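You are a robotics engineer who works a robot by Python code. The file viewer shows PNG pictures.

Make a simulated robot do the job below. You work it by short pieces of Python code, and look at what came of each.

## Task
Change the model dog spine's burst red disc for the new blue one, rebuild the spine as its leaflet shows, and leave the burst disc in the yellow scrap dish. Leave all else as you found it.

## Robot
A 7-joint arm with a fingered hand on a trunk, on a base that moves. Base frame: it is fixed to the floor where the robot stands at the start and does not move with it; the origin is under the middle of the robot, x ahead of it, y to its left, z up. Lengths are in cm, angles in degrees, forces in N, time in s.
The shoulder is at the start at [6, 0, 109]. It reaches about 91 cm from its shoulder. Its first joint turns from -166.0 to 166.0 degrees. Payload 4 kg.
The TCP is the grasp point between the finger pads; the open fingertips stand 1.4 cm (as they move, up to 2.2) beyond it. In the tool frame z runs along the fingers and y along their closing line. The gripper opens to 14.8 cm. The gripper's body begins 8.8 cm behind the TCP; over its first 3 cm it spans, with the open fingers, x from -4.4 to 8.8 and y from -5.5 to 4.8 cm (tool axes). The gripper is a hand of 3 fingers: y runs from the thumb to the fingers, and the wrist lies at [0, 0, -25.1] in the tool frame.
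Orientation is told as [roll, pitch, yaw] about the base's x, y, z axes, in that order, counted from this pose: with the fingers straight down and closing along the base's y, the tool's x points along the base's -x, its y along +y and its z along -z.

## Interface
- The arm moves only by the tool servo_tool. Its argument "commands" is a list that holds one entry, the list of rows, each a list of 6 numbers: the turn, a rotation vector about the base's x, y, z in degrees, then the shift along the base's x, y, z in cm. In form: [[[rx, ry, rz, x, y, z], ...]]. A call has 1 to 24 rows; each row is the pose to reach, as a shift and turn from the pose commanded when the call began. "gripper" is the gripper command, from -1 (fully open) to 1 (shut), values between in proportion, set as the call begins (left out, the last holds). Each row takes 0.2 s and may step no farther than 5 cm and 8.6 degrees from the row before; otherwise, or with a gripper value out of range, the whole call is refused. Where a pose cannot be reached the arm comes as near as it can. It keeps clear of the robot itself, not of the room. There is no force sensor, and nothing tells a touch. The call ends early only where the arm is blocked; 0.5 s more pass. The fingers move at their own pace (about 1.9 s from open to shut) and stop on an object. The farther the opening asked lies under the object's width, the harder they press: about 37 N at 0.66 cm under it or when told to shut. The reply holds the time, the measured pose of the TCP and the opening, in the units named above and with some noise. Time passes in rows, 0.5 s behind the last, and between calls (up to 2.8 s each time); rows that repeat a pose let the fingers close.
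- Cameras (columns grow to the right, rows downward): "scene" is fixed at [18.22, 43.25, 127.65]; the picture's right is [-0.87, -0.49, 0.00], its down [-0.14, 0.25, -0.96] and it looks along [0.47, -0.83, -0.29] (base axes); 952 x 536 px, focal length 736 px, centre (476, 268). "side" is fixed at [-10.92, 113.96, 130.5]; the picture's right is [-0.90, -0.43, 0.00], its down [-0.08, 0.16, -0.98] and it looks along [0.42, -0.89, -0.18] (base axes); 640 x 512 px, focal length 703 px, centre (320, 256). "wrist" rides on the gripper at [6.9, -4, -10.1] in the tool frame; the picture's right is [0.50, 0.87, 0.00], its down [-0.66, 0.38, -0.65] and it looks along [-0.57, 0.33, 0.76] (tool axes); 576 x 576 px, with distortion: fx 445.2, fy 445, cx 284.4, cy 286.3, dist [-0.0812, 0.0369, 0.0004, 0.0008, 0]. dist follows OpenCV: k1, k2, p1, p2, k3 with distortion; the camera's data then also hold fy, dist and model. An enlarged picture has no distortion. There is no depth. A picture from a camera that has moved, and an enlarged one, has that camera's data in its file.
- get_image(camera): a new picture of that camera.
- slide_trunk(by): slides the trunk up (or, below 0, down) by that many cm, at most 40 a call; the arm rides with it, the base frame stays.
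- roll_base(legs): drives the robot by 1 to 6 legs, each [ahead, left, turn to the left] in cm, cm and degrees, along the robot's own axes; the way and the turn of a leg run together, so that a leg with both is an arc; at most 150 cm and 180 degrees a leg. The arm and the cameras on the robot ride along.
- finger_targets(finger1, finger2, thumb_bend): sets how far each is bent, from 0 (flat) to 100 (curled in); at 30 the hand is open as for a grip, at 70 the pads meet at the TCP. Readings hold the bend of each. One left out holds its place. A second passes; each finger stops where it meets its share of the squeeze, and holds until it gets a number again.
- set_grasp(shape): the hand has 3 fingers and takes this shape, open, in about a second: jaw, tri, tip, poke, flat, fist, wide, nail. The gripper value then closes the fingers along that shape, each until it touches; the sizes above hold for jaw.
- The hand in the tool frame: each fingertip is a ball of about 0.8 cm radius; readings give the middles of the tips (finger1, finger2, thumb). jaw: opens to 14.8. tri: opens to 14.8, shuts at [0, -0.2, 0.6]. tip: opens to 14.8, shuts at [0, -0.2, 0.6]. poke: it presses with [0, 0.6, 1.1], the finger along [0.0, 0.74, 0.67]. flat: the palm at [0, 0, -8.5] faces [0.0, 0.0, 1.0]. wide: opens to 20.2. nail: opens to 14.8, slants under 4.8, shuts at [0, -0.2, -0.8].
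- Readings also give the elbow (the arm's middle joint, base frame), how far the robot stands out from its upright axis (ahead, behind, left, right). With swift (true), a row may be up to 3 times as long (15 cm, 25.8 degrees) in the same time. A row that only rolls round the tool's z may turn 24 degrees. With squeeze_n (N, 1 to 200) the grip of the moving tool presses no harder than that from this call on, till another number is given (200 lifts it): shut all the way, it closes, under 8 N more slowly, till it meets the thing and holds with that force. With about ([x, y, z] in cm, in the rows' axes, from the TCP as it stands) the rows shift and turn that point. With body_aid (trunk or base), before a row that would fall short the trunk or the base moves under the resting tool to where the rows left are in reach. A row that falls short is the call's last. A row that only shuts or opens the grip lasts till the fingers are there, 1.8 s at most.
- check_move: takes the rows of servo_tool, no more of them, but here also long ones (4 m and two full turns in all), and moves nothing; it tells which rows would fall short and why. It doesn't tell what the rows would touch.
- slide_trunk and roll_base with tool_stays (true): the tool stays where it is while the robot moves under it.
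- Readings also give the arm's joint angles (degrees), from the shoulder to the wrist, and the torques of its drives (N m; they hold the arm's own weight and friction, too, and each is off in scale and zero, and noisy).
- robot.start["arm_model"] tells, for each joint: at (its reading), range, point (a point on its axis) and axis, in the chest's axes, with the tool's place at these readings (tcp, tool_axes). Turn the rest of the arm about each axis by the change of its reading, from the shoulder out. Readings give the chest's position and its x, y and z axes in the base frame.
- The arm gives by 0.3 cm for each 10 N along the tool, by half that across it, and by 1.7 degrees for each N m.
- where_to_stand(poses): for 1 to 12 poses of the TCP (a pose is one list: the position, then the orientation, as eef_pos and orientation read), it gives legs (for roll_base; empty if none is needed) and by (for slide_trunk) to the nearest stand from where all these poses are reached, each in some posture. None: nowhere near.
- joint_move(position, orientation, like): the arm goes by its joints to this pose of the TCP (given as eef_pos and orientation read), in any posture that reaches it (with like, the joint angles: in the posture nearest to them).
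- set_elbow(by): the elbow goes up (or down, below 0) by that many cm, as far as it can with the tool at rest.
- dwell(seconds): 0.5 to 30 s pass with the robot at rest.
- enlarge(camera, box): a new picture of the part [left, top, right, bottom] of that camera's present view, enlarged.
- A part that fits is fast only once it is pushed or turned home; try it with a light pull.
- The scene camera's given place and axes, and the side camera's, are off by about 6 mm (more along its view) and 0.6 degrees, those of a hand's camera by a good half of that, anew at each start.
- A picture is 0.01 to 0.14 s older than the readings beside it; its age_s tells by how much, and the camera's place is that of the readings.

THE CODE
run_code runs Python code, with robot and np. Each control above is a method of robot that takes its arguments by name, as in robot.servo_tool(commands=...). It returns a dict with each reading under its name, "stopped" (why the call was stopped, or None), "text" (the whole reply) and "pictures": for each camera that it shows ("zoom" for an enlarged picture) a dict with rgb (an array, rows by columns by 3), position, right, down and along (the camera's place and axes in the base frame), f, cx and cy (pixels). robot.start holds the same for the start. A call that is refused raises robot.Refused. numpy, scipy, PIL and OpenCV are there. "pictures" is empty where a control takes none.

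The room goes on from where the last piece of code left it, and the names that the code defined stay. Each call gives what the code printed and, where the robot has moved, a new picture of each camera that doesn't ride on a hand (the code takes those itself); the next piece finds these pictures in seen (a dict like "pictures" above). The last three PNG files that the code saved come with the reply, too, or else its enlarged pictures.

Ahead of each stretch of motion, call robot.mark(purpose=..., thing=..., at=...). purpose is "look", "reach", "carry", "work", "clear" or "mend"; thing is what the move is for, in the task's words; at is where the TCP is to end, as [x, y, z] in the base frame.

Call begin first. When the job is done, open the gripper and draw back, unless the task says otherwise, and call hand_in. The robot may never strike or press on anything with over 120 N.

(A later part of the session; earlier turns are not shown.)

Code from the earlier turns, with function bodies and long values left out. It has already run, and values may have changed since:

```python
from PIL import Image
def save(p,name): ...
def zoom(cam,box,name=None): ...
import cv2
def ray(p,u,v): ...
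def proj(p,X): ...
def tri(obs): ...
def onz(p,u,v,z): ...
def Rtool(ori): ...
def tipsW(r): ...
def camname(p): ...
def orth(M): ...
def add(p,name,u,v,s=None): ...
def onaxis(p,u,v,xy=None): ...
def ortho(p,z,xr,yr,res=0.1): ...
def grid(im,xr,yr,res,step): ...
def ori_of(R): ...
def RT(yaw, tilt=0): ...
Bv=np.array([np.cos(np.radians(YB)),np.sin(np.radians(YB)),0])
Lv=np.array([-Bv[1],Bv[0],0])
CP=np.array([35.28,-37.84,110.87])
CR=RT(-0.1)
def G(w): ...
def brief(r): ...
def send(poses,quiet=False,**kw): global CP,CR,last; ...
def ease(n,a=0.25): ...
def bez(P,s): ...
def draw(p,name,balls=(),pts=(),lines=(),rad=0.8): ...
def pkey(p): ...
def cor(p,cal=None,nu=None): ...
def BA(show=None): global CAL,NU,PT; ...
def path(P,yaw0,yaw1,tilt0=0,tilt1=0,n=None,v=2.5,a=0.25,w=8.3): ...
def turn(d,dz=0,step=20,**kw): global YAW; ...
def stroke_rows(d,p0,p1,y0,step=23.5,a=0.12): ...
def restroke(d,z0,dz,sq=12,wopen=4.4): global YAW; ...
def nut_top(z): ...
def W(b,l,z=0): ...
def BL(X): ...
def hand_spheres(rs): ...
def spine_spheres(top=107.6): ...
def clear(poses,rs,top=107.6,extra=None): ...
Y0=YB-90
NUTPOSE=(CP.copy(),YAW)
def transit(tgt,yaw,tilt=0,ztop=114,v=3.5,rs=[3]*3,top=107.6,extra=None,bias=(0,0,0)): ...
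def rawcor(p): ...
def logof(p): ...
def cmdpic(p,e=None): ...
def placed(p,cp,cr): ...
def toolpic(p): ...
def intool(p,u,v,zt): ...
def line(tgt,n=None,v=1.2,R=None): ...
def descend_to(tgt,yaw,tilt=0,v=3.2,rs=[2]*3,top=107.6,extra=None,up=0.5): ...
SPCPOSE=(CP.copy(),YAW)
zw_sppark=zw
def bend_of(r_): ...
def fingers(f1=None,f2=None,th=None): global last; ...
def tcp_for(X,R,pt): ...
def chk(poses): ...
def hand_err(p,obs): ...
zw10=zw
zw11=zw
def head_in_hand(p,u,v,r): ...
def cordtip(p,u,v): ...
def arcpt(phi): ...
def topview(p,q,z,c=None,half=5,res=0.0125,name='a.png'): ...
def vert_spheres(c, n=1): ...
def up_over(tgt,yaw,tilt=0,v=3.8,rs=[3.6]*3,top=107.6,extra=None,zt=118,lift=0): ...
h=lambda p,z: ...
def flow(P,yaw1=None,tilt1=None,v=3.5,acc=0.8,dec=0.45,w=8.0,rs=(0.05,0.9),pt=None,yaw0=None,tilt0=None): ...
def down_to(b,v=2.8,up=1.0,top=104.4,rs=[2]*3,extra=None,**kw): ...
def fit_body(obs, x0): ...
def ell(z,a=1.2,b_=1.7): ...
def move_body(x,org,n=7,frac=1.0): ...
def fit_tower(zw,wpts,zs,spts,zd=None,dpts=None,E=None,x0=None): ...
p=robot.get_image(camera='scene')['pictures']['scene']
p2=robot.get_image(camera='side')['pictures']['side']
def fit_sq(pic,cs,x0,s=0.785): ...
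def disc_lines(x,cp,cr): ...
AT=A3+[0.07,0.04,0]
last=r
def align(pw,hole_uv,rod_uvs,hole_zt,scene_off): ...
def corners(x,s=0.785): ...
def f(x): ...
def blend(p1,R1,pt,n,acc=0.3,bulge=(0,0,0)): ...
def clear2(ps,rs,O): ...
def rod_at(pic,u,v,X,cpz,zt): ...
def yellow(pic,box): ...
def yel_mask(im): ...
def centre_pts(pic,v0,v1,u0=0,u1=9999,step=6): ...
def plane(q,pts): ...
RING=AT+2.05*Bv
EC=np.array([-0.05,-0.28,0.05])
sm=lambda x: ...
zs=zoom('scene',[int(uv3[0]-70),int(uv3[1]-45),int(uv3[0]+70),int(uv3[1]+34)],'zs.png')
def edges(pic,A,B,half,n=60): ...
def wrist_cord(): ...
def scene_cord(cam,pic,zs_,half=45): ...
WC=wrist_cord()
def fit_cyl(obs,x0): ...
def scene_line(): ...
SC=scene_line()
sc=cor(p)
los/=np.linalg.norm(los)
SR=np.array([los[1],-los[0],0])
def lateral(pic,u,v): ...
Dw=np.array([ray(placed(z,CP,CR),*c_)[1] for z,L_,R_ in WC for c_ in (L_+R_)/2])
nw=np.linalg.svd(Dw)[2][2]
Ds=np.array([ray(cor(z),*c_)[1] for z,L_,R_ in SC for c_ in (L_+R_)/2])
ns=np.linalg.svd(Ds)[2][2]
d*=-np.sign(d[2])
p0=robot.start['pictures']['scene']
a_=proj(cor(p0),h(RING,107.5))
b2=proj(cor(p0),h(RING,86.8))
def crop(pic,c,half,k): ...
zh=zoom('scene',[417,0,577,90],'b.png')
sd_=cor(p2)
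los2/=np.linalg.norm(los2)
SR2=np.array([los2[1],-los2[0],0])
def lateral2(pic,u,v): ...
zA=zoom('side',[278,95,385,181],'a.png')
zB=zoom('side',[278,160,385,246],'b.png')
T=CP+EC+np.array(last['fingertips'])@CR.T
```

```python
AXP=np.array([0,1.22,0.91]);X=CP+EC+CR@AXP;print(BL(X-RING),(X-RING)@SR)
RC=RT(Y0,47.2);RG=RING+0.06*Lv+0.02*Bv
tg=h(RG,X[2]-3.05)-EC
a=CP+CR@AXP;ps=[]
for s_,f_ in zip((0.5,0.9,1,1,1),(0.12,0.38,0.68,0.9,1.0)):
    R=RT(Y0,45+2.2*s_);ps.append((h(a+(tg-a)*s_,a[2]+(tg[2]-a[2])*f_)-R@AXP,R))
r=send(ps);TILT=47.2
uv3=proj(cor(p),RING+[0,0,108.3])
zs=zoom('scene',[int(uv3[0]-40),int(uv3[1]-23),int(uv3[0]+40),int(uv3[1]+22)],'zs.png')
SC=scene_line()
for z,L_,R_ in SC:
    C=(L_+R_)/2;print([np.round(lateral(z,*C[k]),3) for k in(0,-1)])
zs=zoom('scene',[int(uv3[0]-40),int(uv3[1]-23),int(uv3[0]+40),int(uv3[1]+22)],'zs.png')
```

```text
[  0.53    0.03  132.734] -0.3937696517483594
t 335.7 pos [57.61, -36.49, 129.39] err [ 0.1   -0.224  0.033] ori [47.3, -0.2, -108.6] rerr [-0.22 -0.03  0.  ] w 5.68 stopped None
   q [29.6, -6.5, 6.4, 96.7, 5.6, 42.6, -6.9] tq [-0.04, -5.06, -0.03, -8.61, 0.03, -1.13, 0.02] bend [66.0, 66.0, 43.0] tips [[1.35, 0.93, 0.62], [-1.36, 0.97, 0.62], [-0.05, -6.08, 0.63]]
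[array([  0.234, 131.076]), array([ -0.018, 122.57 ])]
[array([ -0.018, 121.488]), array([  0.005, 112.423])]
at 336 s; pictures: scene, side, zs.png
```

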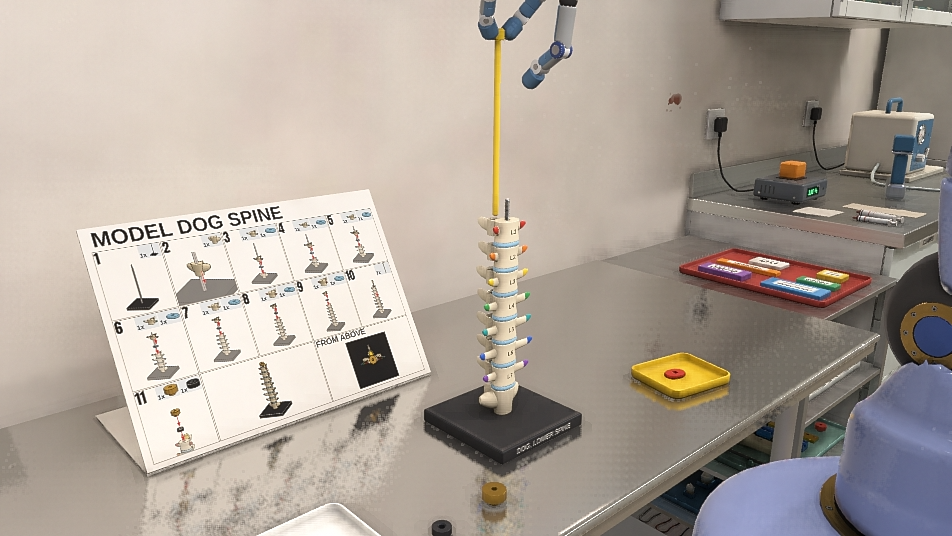

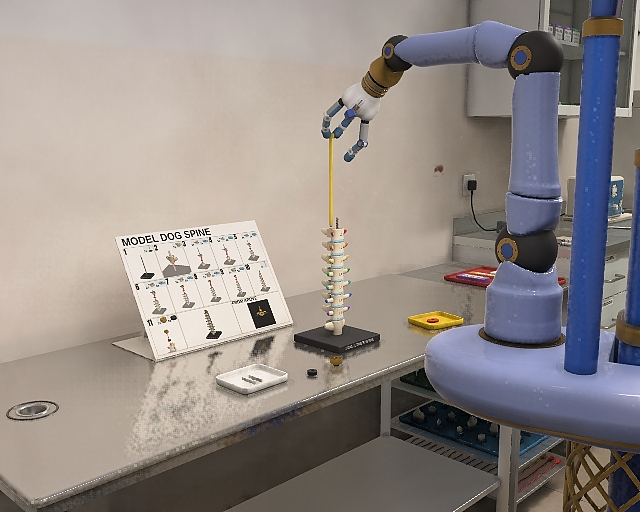

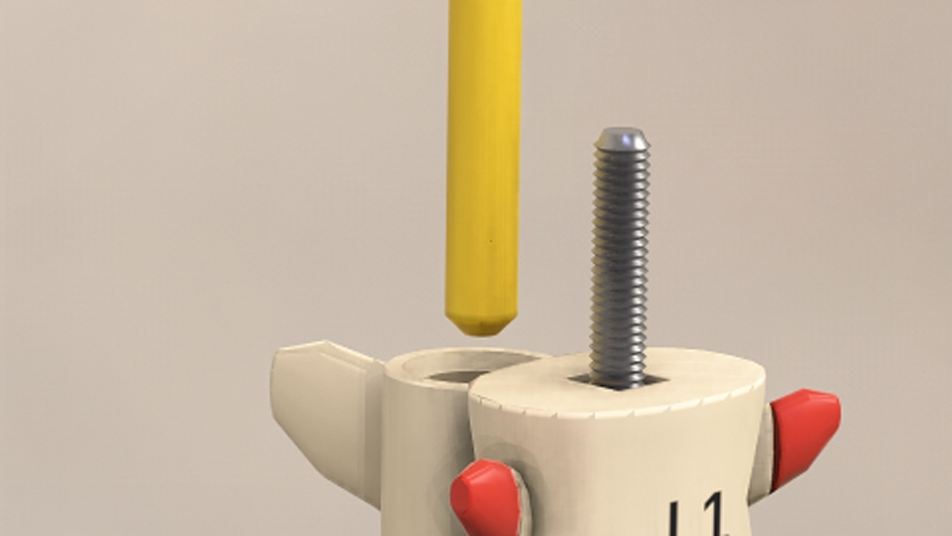

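```python
a=CP+0.03*Bv
r=send([(a-[0,0,d],CR) for d in (0.25,0.6,1.0,1.4)])
zs=zoom('scene',[int(uv3[0]-40),int(uv3[1]-18),int(uv3[0]+40),int(uv3[1]+27)],'zs.png')
zw=zoom('wrist',[190,170,410,390],'zw.png')
```

```text
t 336.7 pos [57.54, -36.47, 127.97] err [ 0.002 -0.195  0.013] ori [47.3, -0.2, -108.6] rerr [-0.22 -0.03  0.  ] w 5.68 stopped None
   q [29.5, -6.7, 6.2, 99.3, 6.0, 40.3, -7.4] tq [-0.04, -5.4, -0.27, -8.17, 0.11, -1.1, -0.02] bend [66.0, 66.0, 43.0] tips [[1.35, 0.93, 0.62], [-1.36, 0.97, 0.62], [-0.05, -6.08, 0.63]]
at 337 s; pictures: scene, side, zs.png, zw.png
```

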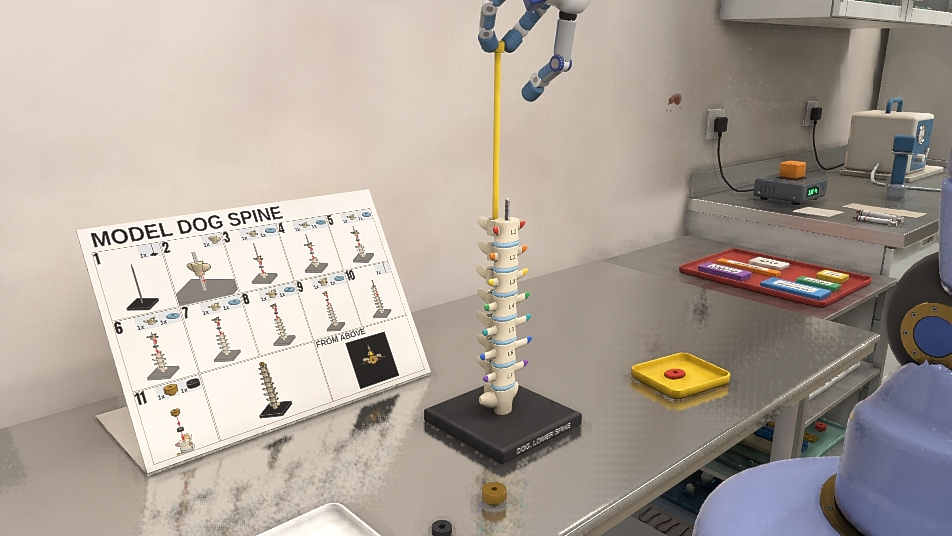

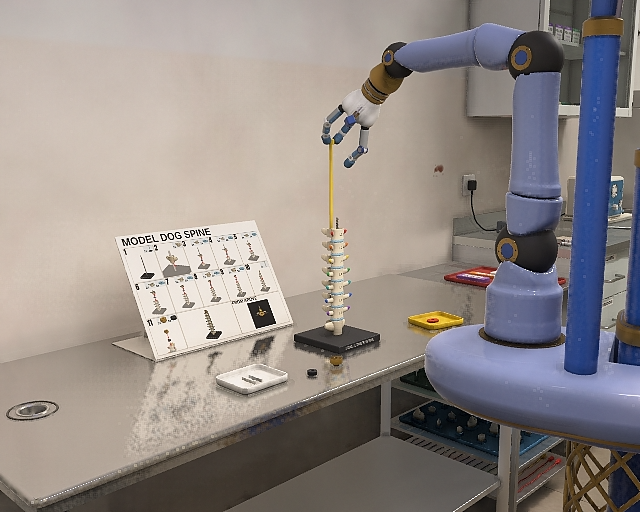

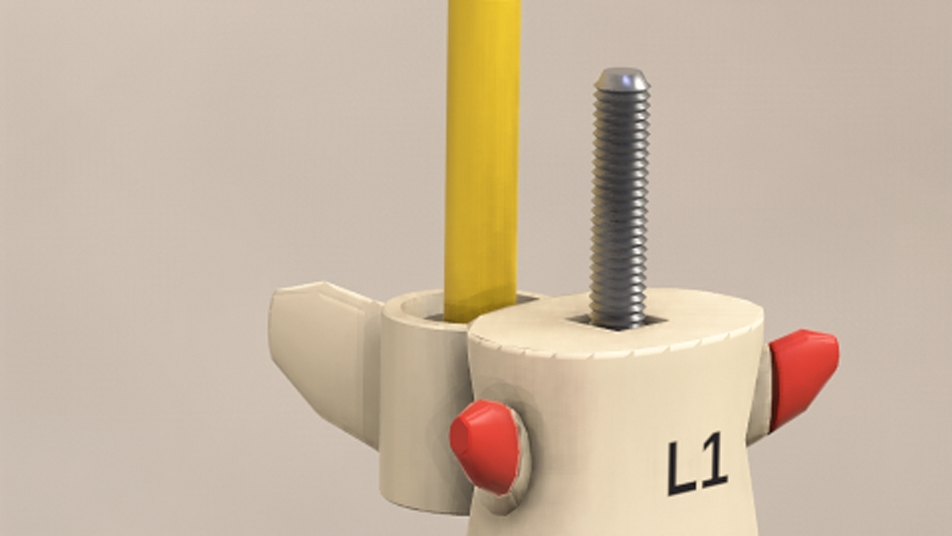

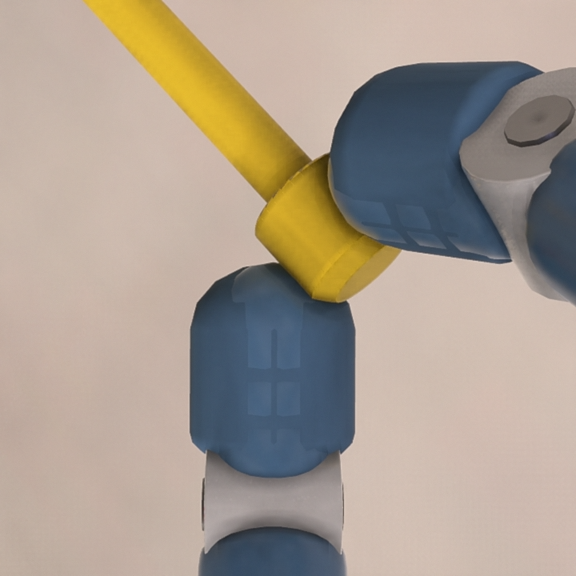

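```python
zref=zw;Mref=yel_mask(zref['rgb'])
def slip():
    z=zoom('wrist',[190,170,410,390]);M=yel_mask(z['rgb']);sl=(slice(190,310),slice(240,330))
    return z,1-(M[sl]&Mref[sl]).sum()/(M[sl]|Mref[sl]).sum()
a=CP.copy();zend=107.5+0.9+0.5   # pinch height with the head 0.5 above its seat
Hh=(CP+EC+CR@AXP)[2]-zend;print(Hh)
chk([(a-[0,0,d],CR) for d in np.linspace(1,Hh+0.4,20)])
for d in (6.4,12.8):
    r=send(line(a-[0,0,d],v=1.4));zw,s_=slip();print('slip',s_)
    if s_>0.15: break
save(zw,'zw.png')
uv3=proj(cor(p),RING+[0,0,99])
zs=zoom('scene',[int(uv3[0]-160),int(uv3[1]-90),int(uv3[0]+160),int(uv3[1]+90)],'zs.png')
```

```text
19.384350288425424
every row is in reach
fingertips at the last pose, as now bent (base frame): [[59.0, -35.5, 108.4], [58.2, -38.1, 108.4], [54.1, -35.2, 103.3]]
t 338.3 pos [57.68, -36.49, 121.59] err [ 0.142 -0.215  0.033] ori [47.3, -0.2, -108.6] rerr [-0.22 -0.03  0.  ] w 5.68 stopped None
   q [28.6, -6.2, 5.6, 110.2, 7.4, 28.9, -9.2] tq [-0.18, -5.27, -0.31, -8.4, 0.11, -1.01, -0.01] bend [66.0, 66.0, 43.0] tips [[1.35, 0.93, 0.62], [-1.36, 0.97, 0.62], [-0.05, -6.08, 0.63]]
slip 0.007139299352482142
t 339.9 pos [57.51, -36.49, 115.17] err [-0.028 -0.215  0.013] ori [47.3, -0.2, -108.6] rerr [-0.22 -0.03  0.  ] w 5.68 stopped None
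   q [27.4, -3.5, 4.6, 119.1, 10.7, 17.5, -13.0] tq [-0.35, -5.2, -0.51, -7.72, 0.12, -1.16, -0.04] bend [66.0, 66.0, 43.0] tips [[1.35, 0.93, 0.62], [-1.36, 0.97, 0.62], [-0.05, -6.08, 0.63]]
slip 0.01665001665001664
at 340 s; pictures: scene, side, zw.png, zs.png
```

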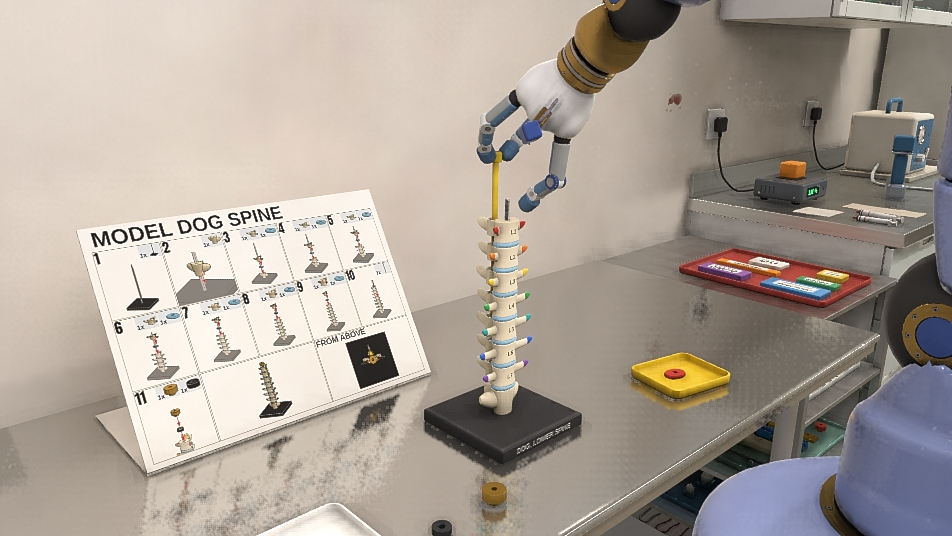

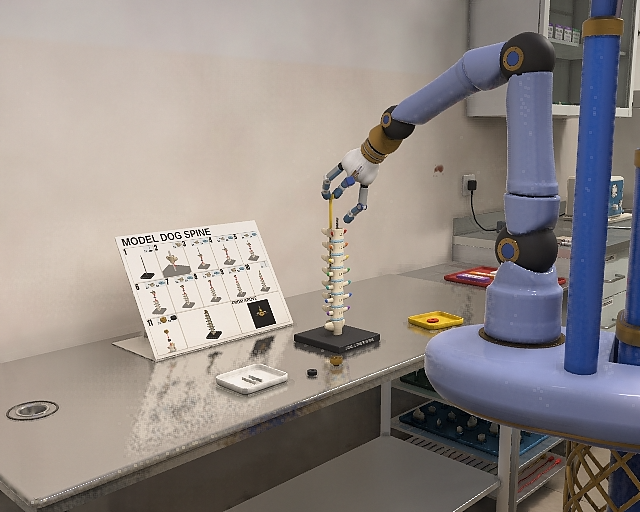

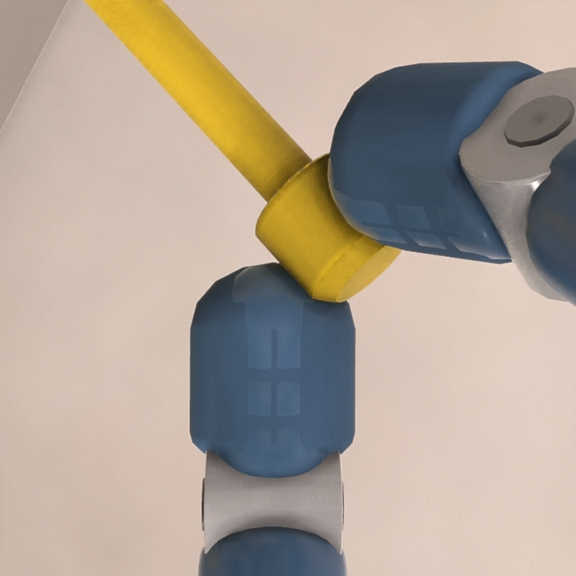

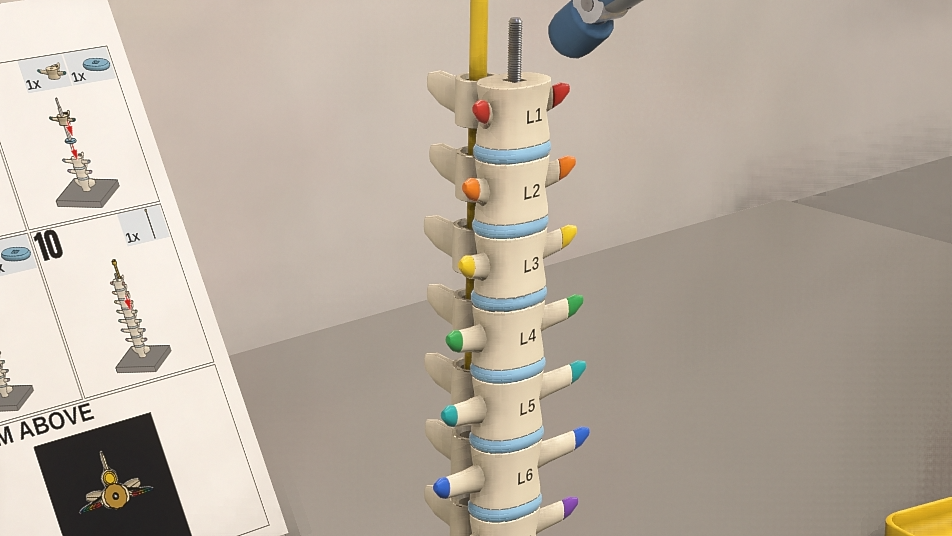

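```python
b=a-[0,0,Hh+0.2]
r=send(line(b,n=7));zw,s_=slip();print('slip',s_)
save(zw,'zw.png')
uv3=proj(cor(p),RING+[0,0,108])
zs=zoom('scene',[int(uv3[0]-60),int(uv3[1]-36),int(uv3[0]+60),int(uv3[1]+32)],'zs.png')
uv3=proj(cor(p),RING+[0,0,91])
zs=zoom('scene',[int(uv3[0]-80),int(uv3[1]-45),int(uv3[0]+80),int(uv3[1]+45)],'zs2.png')
```

```text
t 341.8 pos [57.6, -36.31, 108.3] err [ 0.062 -0.035 -0.073] ori [47.2, -0.2, -108.6] rerr [-0.19  0.06  0.  ] w 5.68 stopped None
   q [27.2, 1.5, 4.9, 126.8, 28.8, 5.1, -31.4] tq [0.23, -6.23, 0.01, -7.67, 0.03, -1.07, 0.04] bend [66.0, 66.0, 43.0] tips [[1.35, 0.93, 0.62], [-1.36, 0.97, 0.62], [-0.05, -6.08, 0.63]]
slip 0.06491344873501992
at 342 s; pictures: scene, side, zw.png, zs.png, zs2.png
```

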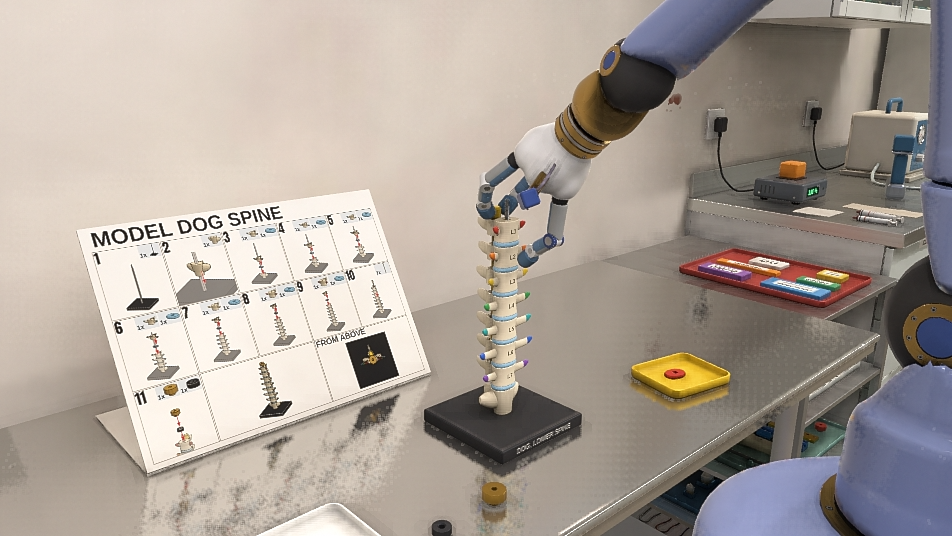

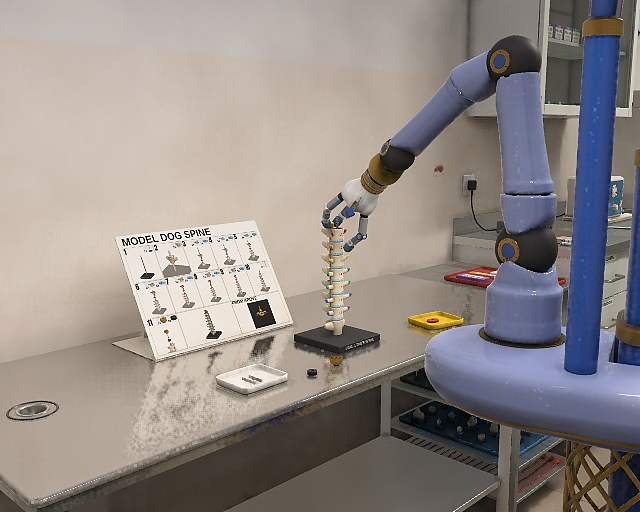

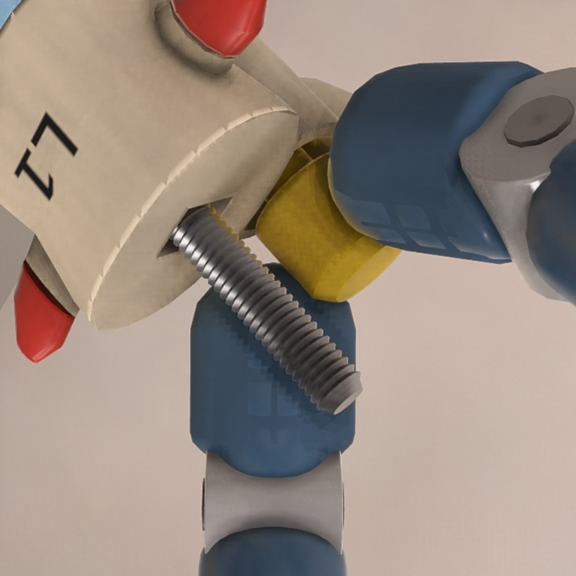

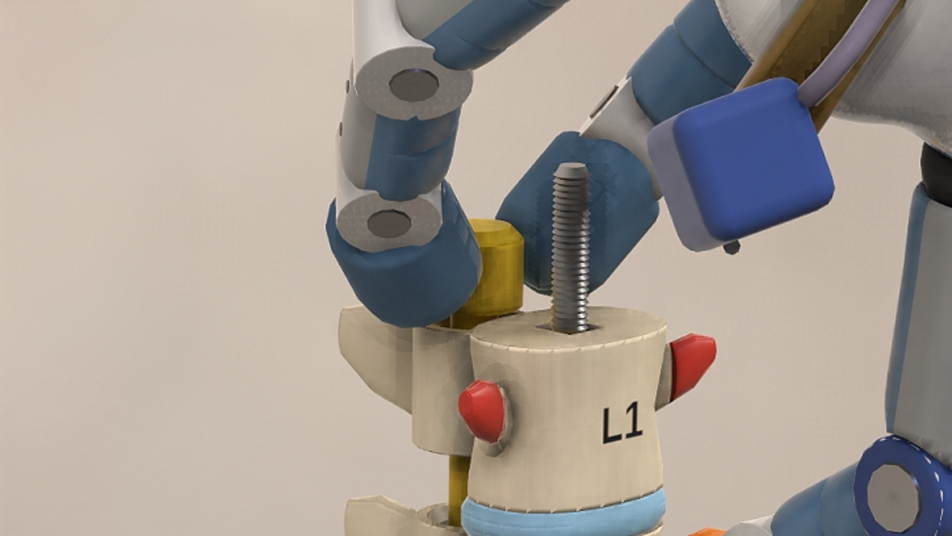

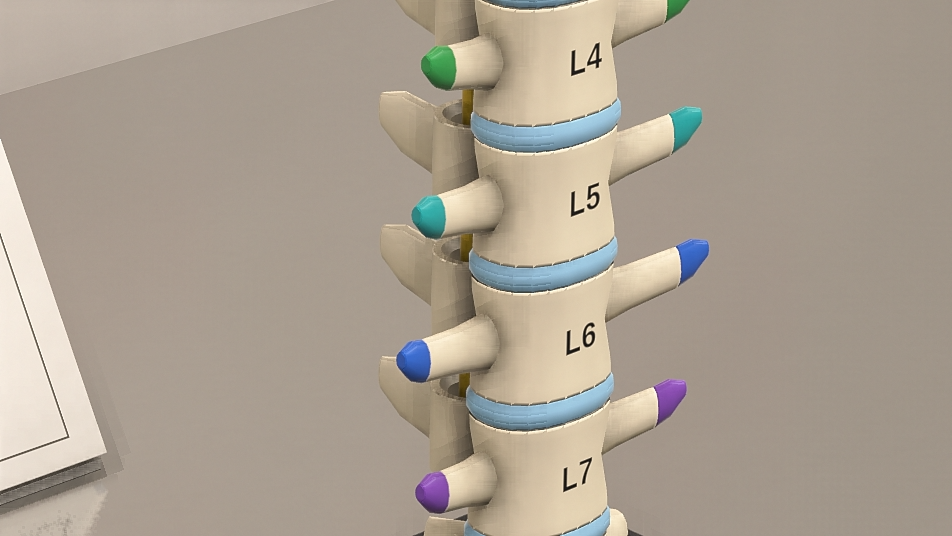

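```python
print(SPCPOSE,NUTPOSE)
uvs=proj(cor(p),W(53,4.5,80.5));print(uvs)
zsp=zoom('scene',[int(uvs[0]-45),485,int(uvs[0]+45),536],'a.png')
uvs2=proj(cor(p2),W(53,4.5,80.5))
zsp2=zoom('side',[int(uvs2[0]-25),int(uvs2[1]-24),int(uvs2[0]+35),int(uvs2[1]+24)],'b.png')
Image.fromarray(np.hstack([zw_sppark['rgb'],zw10['rgb'],zw11['rgb']])).save('c.png')
SPc=np.array(SPCPOSE[0] if isinstance(SPCPOSE,tuple) else SPCPOSE,float)
print(onz(placed(zw_sppark,SPc+[0,0,0.05],RT(Y0,0)),330,352,80.8))
```

```text
(array([ 51.667, -12.64 ,  81.75 ]), -108.6) (array([ 49.275, -19.748,  81.85 ]), -30)
[444.867 528.984]
[ 51.992 -12.313  80.8  ]
at 342 s; pictures: a.png, b.png, c.png
```

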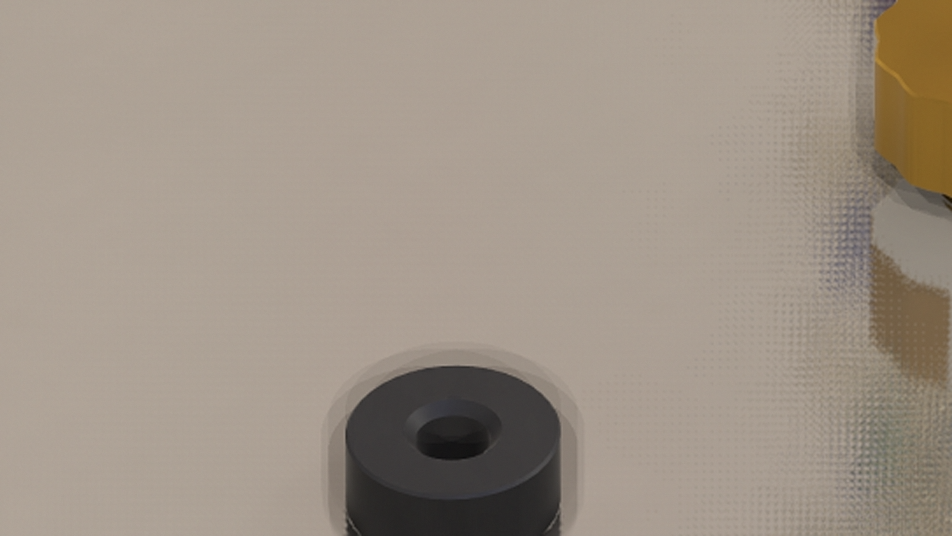

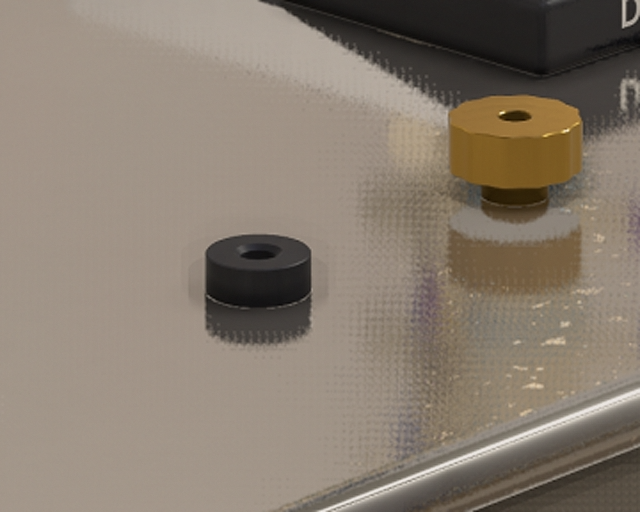

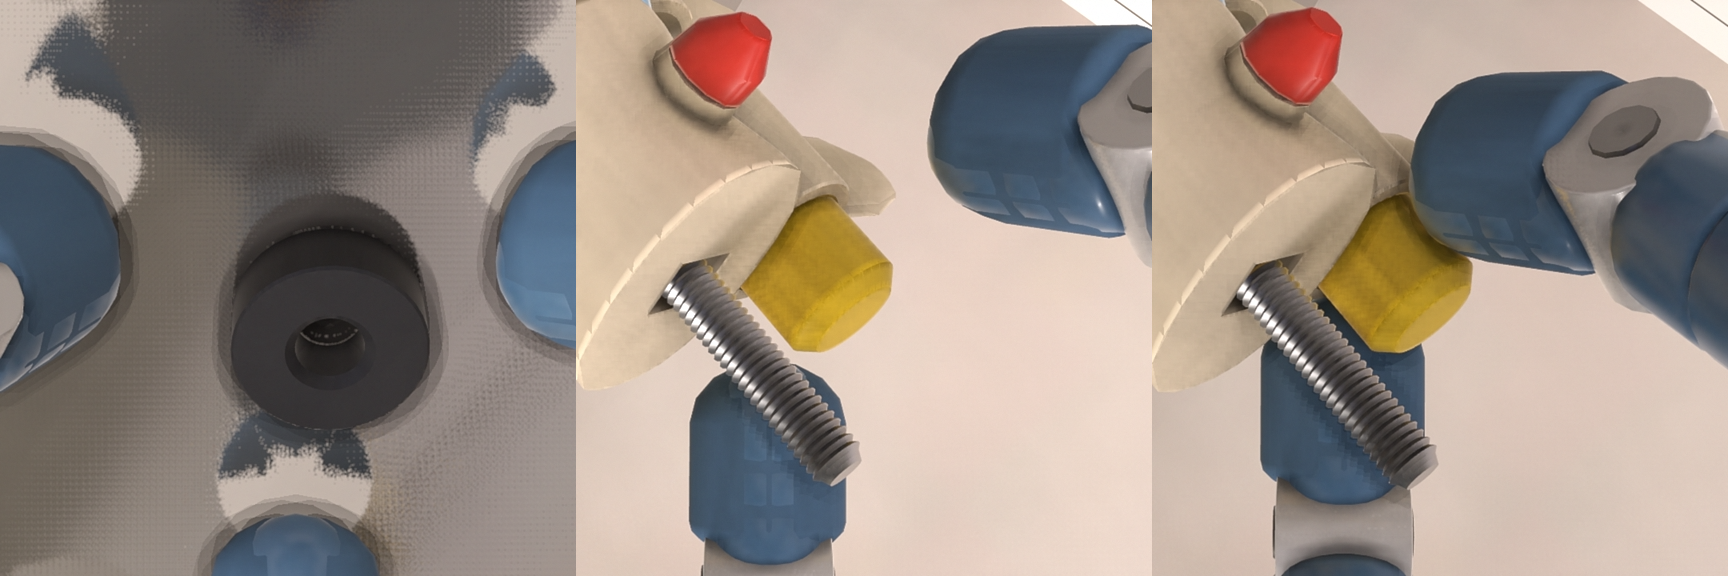

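```python
SPt=onz(cor(zsp),453,429,80.8);print(SPt)
SPcmd=np.array([51.99,-12.31,0])
a=CP.copy();b=h(SPcmd,82.2)
P=[a,h(a-0.5*Bv,112),h(a-5*Bv,114),W(52,-12,112),W(51,2,100),h(b,92),h(b,86),b]
ps=flow(P,yaw1=Y0,tilt1=0,v=3.6,acc=0.7,dec=0.4,rs=(0.18,0.78))
hd=np.array([[*RING[:2],108.2,1.0]])
c1=clear(ps,[8.2]*3,107.6);c2=clear(ps,[4.5]*3,107.6);print(len(ps));chk(ps[:24])
if c1[:,0].min()>0.5 and c2[1:,0].min()>0.5:
    robot.mark(purpose='clear',thing='yellow cord',at=[float(x) for x in np.round(ps[3][0],2)])
    r=robot.set_grasp(shape='nail');last=r;brief(r)
    uv3=proj(cor(p),RING+[0,0,108])
    zs=zoom('scene',[int(uv3[0]-60),int(uv3[1]-36),int(uv3[0]+60),int(uv3[1]+32)],'zs.png')
```

```text
[ 51.995 -12.582  80.8  ]
clear spine [ 2.2  2.9  4.6  5.2  4.1  4.   4.3  5.6  6.6  7.6  8.5  9.4 10.  10.5 10.8 11.1 11.4 11.6 11.7] min over table 0.7
clear spine [-0.3  0.4  2.2  2.7  3.7  5.2  6.3  7.8  9.  10.  10.8 11.4 11.7 12.2 12.3 12.4 12.4 12.4 12.5] min over table 0.7
19
every row is in reach
fingertips at the last pose, as now bent (base frame): [[53.3, -11.5, 81.6], [52.5, -14.0, 81.6], [46.3, -10.5, 81.6]]
at 342 s; pictures: scene, side
```

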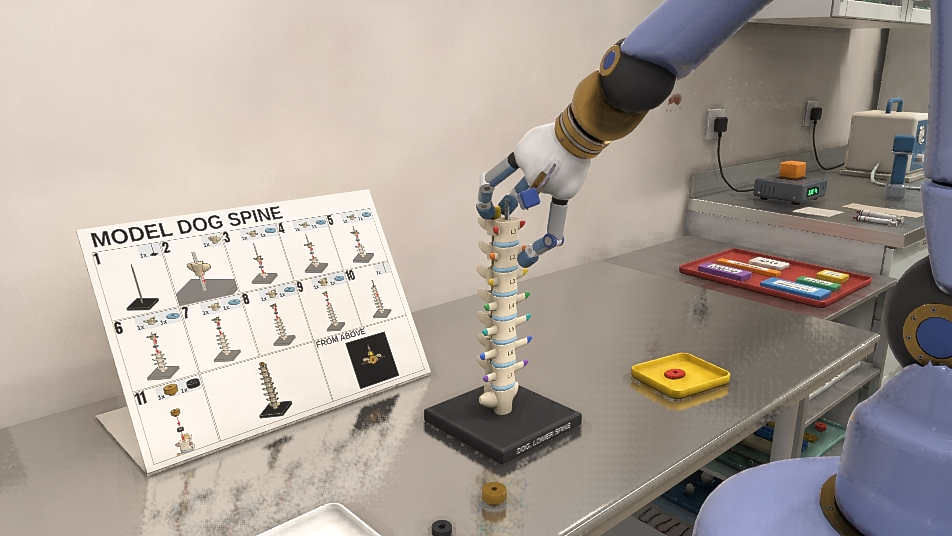

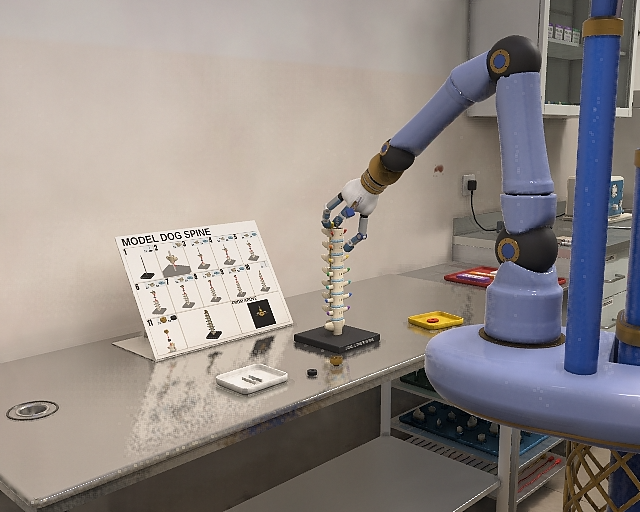

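```python
P=[a,h(a-2*Bv,111),h(a-8*Bv,112.5),W(52,-11,110),W(51,2,99),h(b,92),h(b,86),b]
ps=flow(P,yaw1=Y0,tilt1=0,v=3.6,acc=0.7,dec=0.4,rs=(0.18,0.78))
c1=clear(ps,[8.2]*3,107.6);c2=clear(ps,[4.5]*3,107.6);print(len(ps));chk(ps[:24])
if c1[:,0].min()>0.5 and c2[1:,0].min()>0.5:
    robot.mark(purpose='clear',thing='yellow cord',at=[float(x) for x in np.round(ps[3][0],2)])
    r=robot.set_grasp(shape='nail');last=r;brief(r)
    uv3=proj(cor(p),RING+[0,0,108])
    zs=zoom('scene',[int(uv3[0]-60),int(uv3[1]-36),int(uv3[0]+60),int(uv3[1]+32)],'zs.png')
```

```text
clear spine [ 2.5  3.5  5.4  5.   4.4  4.2  4.7  5.9  6.8  7.7  8.6  9.5 10.1 10.5 10.8 11.1 11.4 11.6 11.7] min over table 0.7
clear spine [-0.   1.   2.3  2.8  4.2  5.4  6.7  8.   9.1 10.1 10.9 11.4 11.7 12.2 12.3 12.4 12.4 12.4 12.5] min over table 0.7
19
every row is in reach
fingertips at the last pose, as now bent (base frame): [[53.3, -11.5, 81.6], [52.5, -14.0, 81.6], [46.3, -10.5, 81.6]]
t 342.7 pos [57.61, -36.31, 108.33] err [ 0.072 -0.035 -0.043] ori [47.2, -0.2, -108.6] rerr [-0.19  0.06  0.  ] w 14.27 stopped None
   q [27.2, 1.5, 4.9, 126.8, 28.8, 5.2, -31.4] tq [-0.07, -6.19, -0.08, -7.2, 0.05, -0.92, 0.01] bend [31.0, 31.0, 32.0] tips [[7.04, 4.04, 0.74], [-6.95, 3.96, 0.67], [-0.03, -8.29, 0.62]]
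at 343 s; pictures: scene, side, zs.png
```

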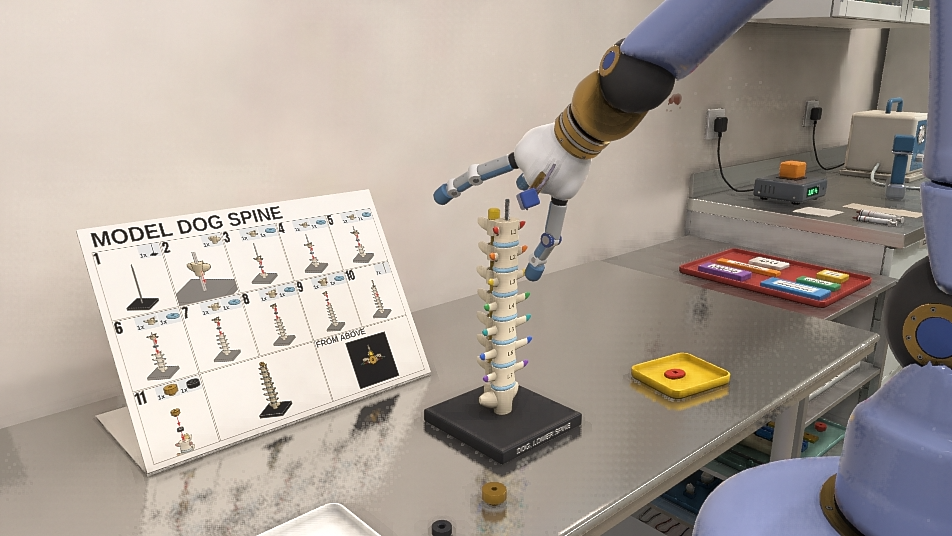

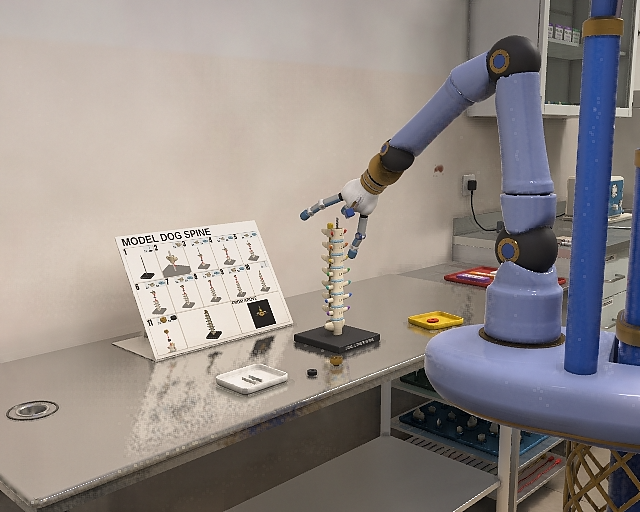

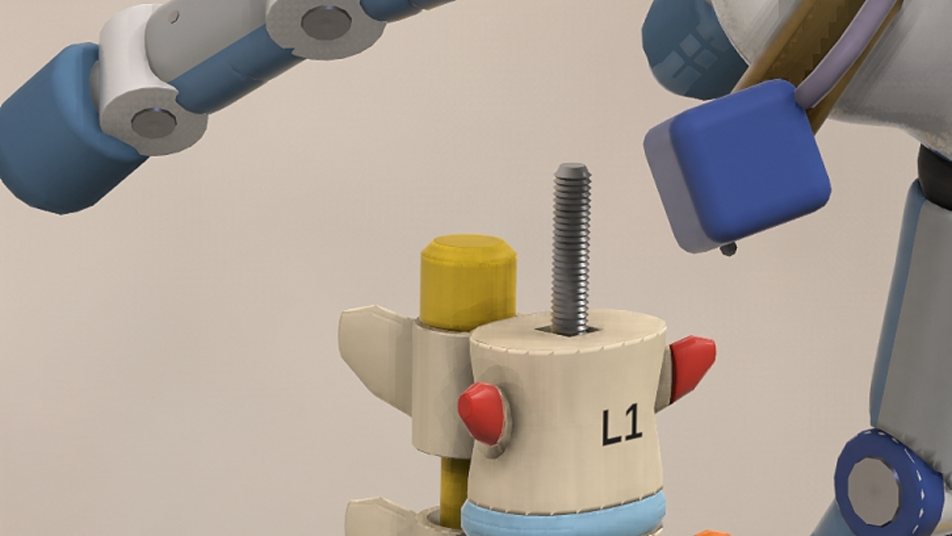

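```python
robot.mark(purpose='reach',thing='black spacer',at=[float(x) for x in np.round(h(SPcmd,80.35),2)])
r=send(ps,gripper=G(3.4));YAW=Y0;TILT=0
zw=zoom('wrist',[170,130,410,370],'zw.png')
zsp=zoom('scene',[int(uvs[0]-60),468,int(uvs[0]+60),536],'a.png')
zsp2=zoom('side',[int(uvs2[0]-32),int(uvs2[1]-38),int(uvs2[0]+32),int(uvs2[1]+13)],'b.png')
```

```text
t 346.8 pos [51.94, -12.38, 82.29] err [-0.05 -0.07  0.09] ori [0.1, 0.1, -108.6] rerr [ 0.06 -0.13 -0.  ] w 3.41 stopped None
   q [22.3, 43.4, 37.6, 114.2, -43.7, 37.2, 62.7] tq [0.03, -10.71, 2.46, -3.9, -0.04, -0.09, 0.03] bend [66.0, 65.0, 54.0] tips [[1.98, 1.25, -0.79], [-2.18, 1.31, -0.79], [-0.04, -2.52, -0.8]]
at 347 s; pictures: scene, side, zw.png, a.png, b.png
```

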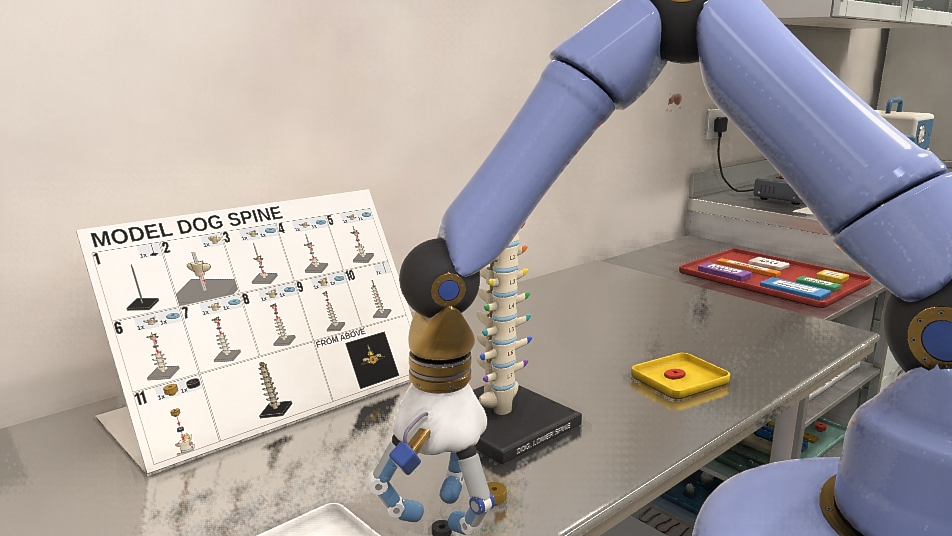

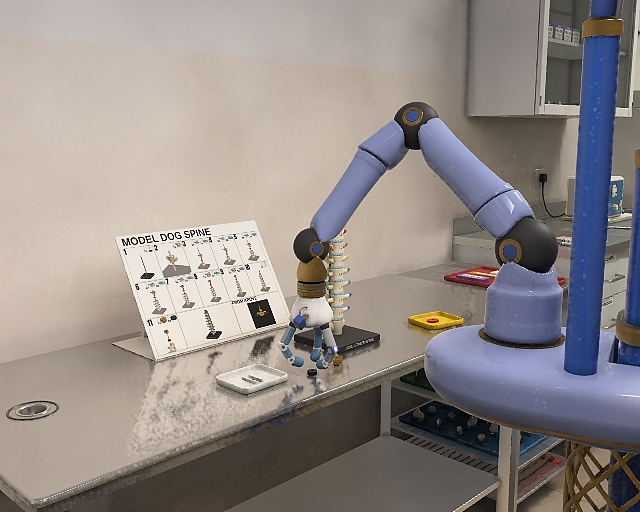

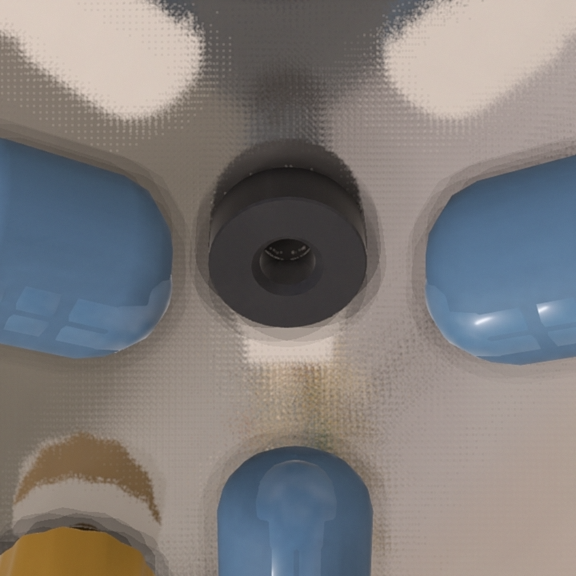

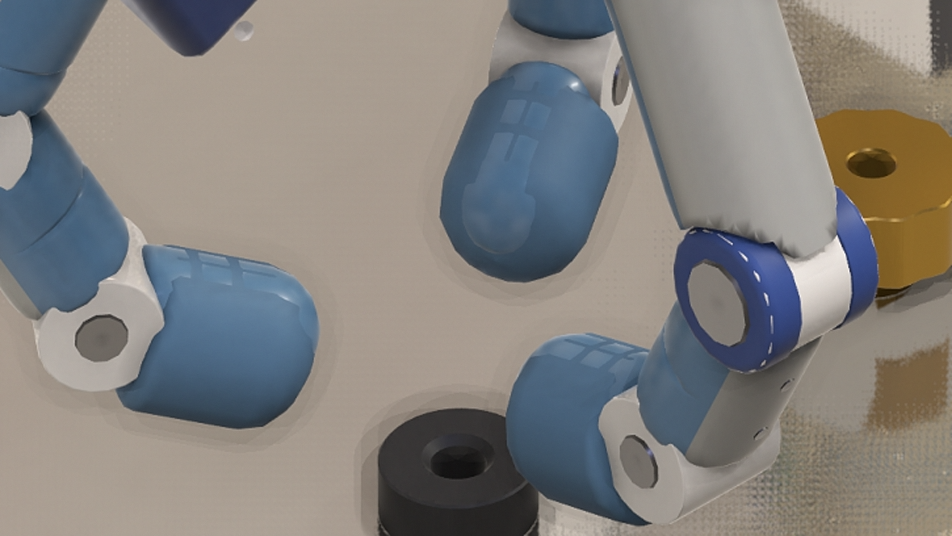

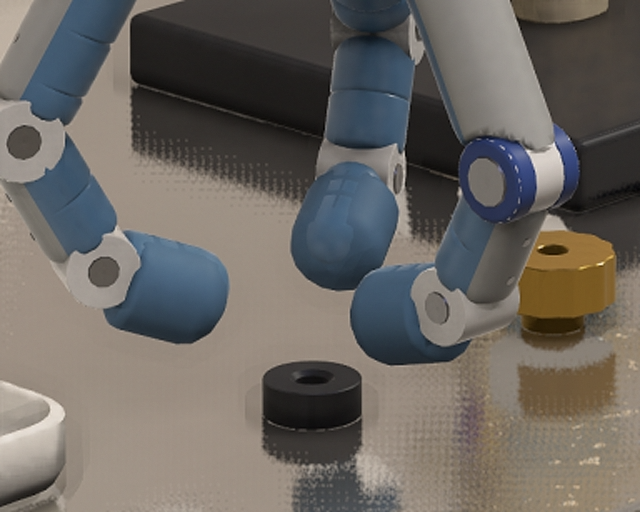

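```python
for zt in (1.35,1.45,1.55): print(intool(zw,288,261,zt),np.linalg.norm(intool(zw,209,259,zt)-intool(zw,367,259,zt)))
H=intool(zw,288,261,1.47)
tg=CP+CR@np.array([H[0]+0.07,H[1],0]);tg[2]=80.42
r=send(line(tg,n=4))
zw=zoom('wrist',[170,160,410,400],'zw.png')
zsp2=zoom('side',[int(uvs2[0]-32),int(uvs2[1]-38),int(uvs2[0]+32),int(uvs2[1]+13)],'b.png')
```

```text
[ 0.097 -0.116  1.35 ] 2.036804355086382
[ 0.037 -0.081  1.45 ] 2.0549237988069478
[-0.022 -0.046  1.55 ] 2.0730432425275134
t 348.0 pos [51.96, -12.39, 80.53] err [ 0.01  -0.194  0.11 ] ori [0.1, 0.1, -108.6] rerr [ 0.06 -0.13 -0.  ] w 3.41 stopped None
   q [20.5, 45.3, 35.1, 114.1, -45.5, 35.0, 64.2] tq [0.19, -10.54, 2.77, -3.97, 0.06, 0.1, -0.05] bend [66.0, 65.0, 54.0] tips [[1.98, 1.25, -0.79], [-2.18, 1.31, -0.79], [-0.04, -2.52, -0.8]]
at 348 s; pictures: scene, side, zw.png, b.png
```

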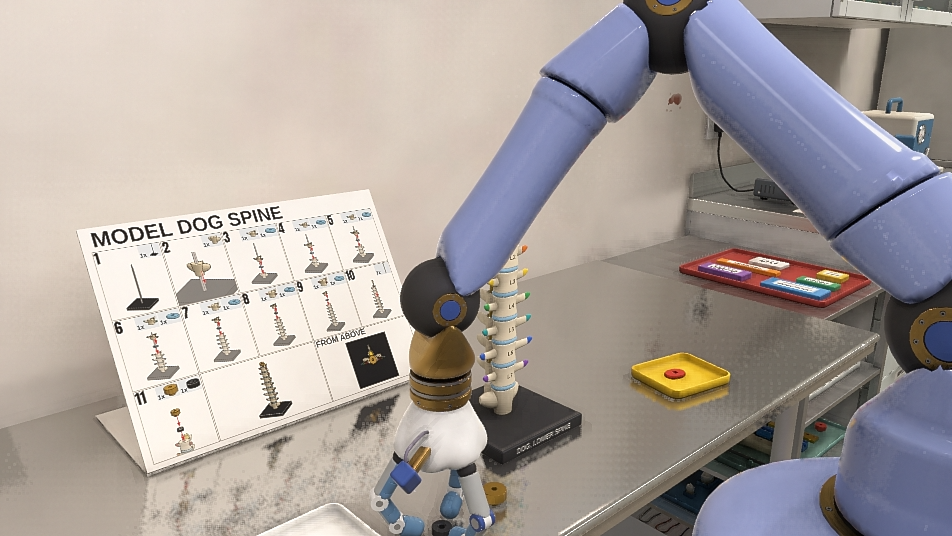

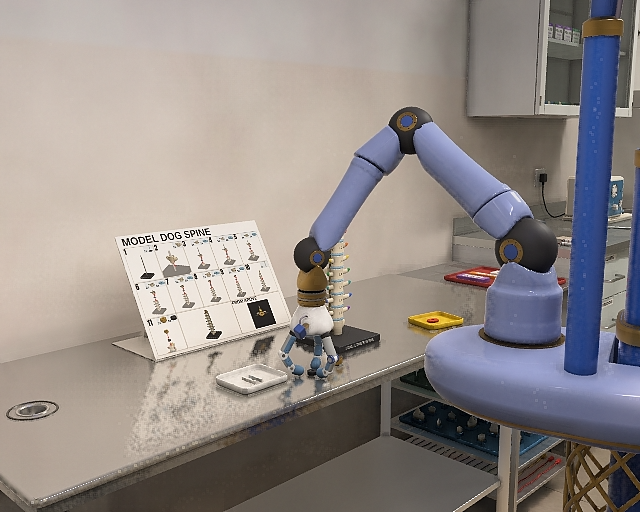

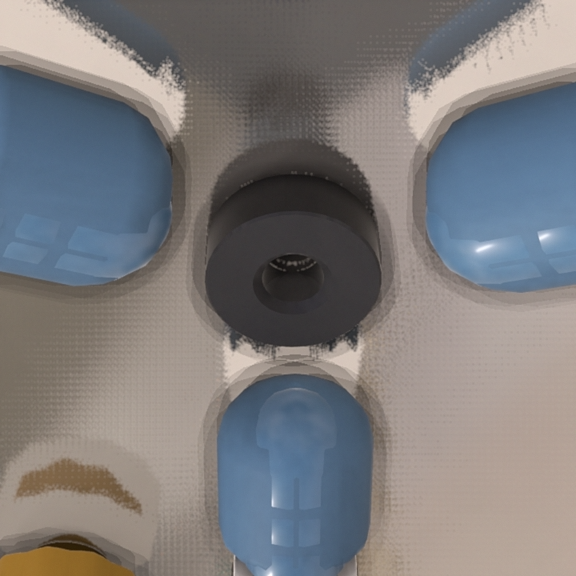

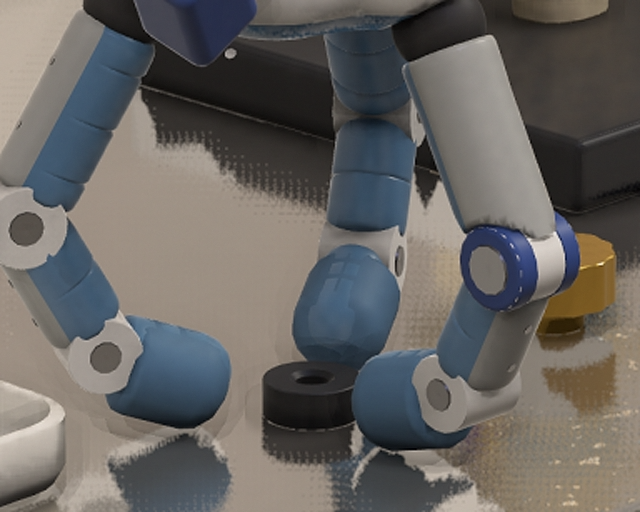

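```python
r=send([(CP-[0,0,0.12],CR)])
r=send([(CP,CR)],gripper=1,squeeze_n=5)
zw=zoom('wrist',[170,160,410,400],'zw.png')
zsp2=zoom('side',[int(uvs2[0]-32),int(uvs2[1]-38),int(uvs2[0]+32),int(uvs2[1]+13)],'b.png')
```

```text
t 348.7 pos [51.93, -12.39, 80.27] err [-0.02  -0.194 -0.03 ] ori [0.2, 0.1, -108.6] rerr [ 0.03 -0.22 -0.  ] w 3.41 stopped None
   q [20.2, 45.5, 34.9, 114.1, -45.7, 34.7, 64.5] tq [-0.09, -10.78, 2.36, -3.73, -0.05, -0.1, 0.01] bend [66.0, 65.0, 54.0] tips [[1.98, 1.25, -0.79], [-2.18, 1.31, -0.79], [-0.04, -2.52, -0.8]]
t 350.1 pos [51.92, -12.38, 80.29] err [-0.03  -0.184 -0.01 ] ori [0.2, 0.1, -108.6] rerr [ 0.03 -0.22 -0.  ] w 1.67 stopped None
   q [20.2, 45.4, 35.0, 114.1, -45.6, 34.8, 64.5] tq [0.17, -10.46, 2.49, -3.64, 0.05, 0.06, -0.06] bend [72.0, 72.0, 59.0] tips [[1.29, 0.7, -0.9], [-1.4, 0.67, -0.94], [0.0, -1.58, -0.92]]
at 350 s; pictures: scene, side, zw.png, b.png
```

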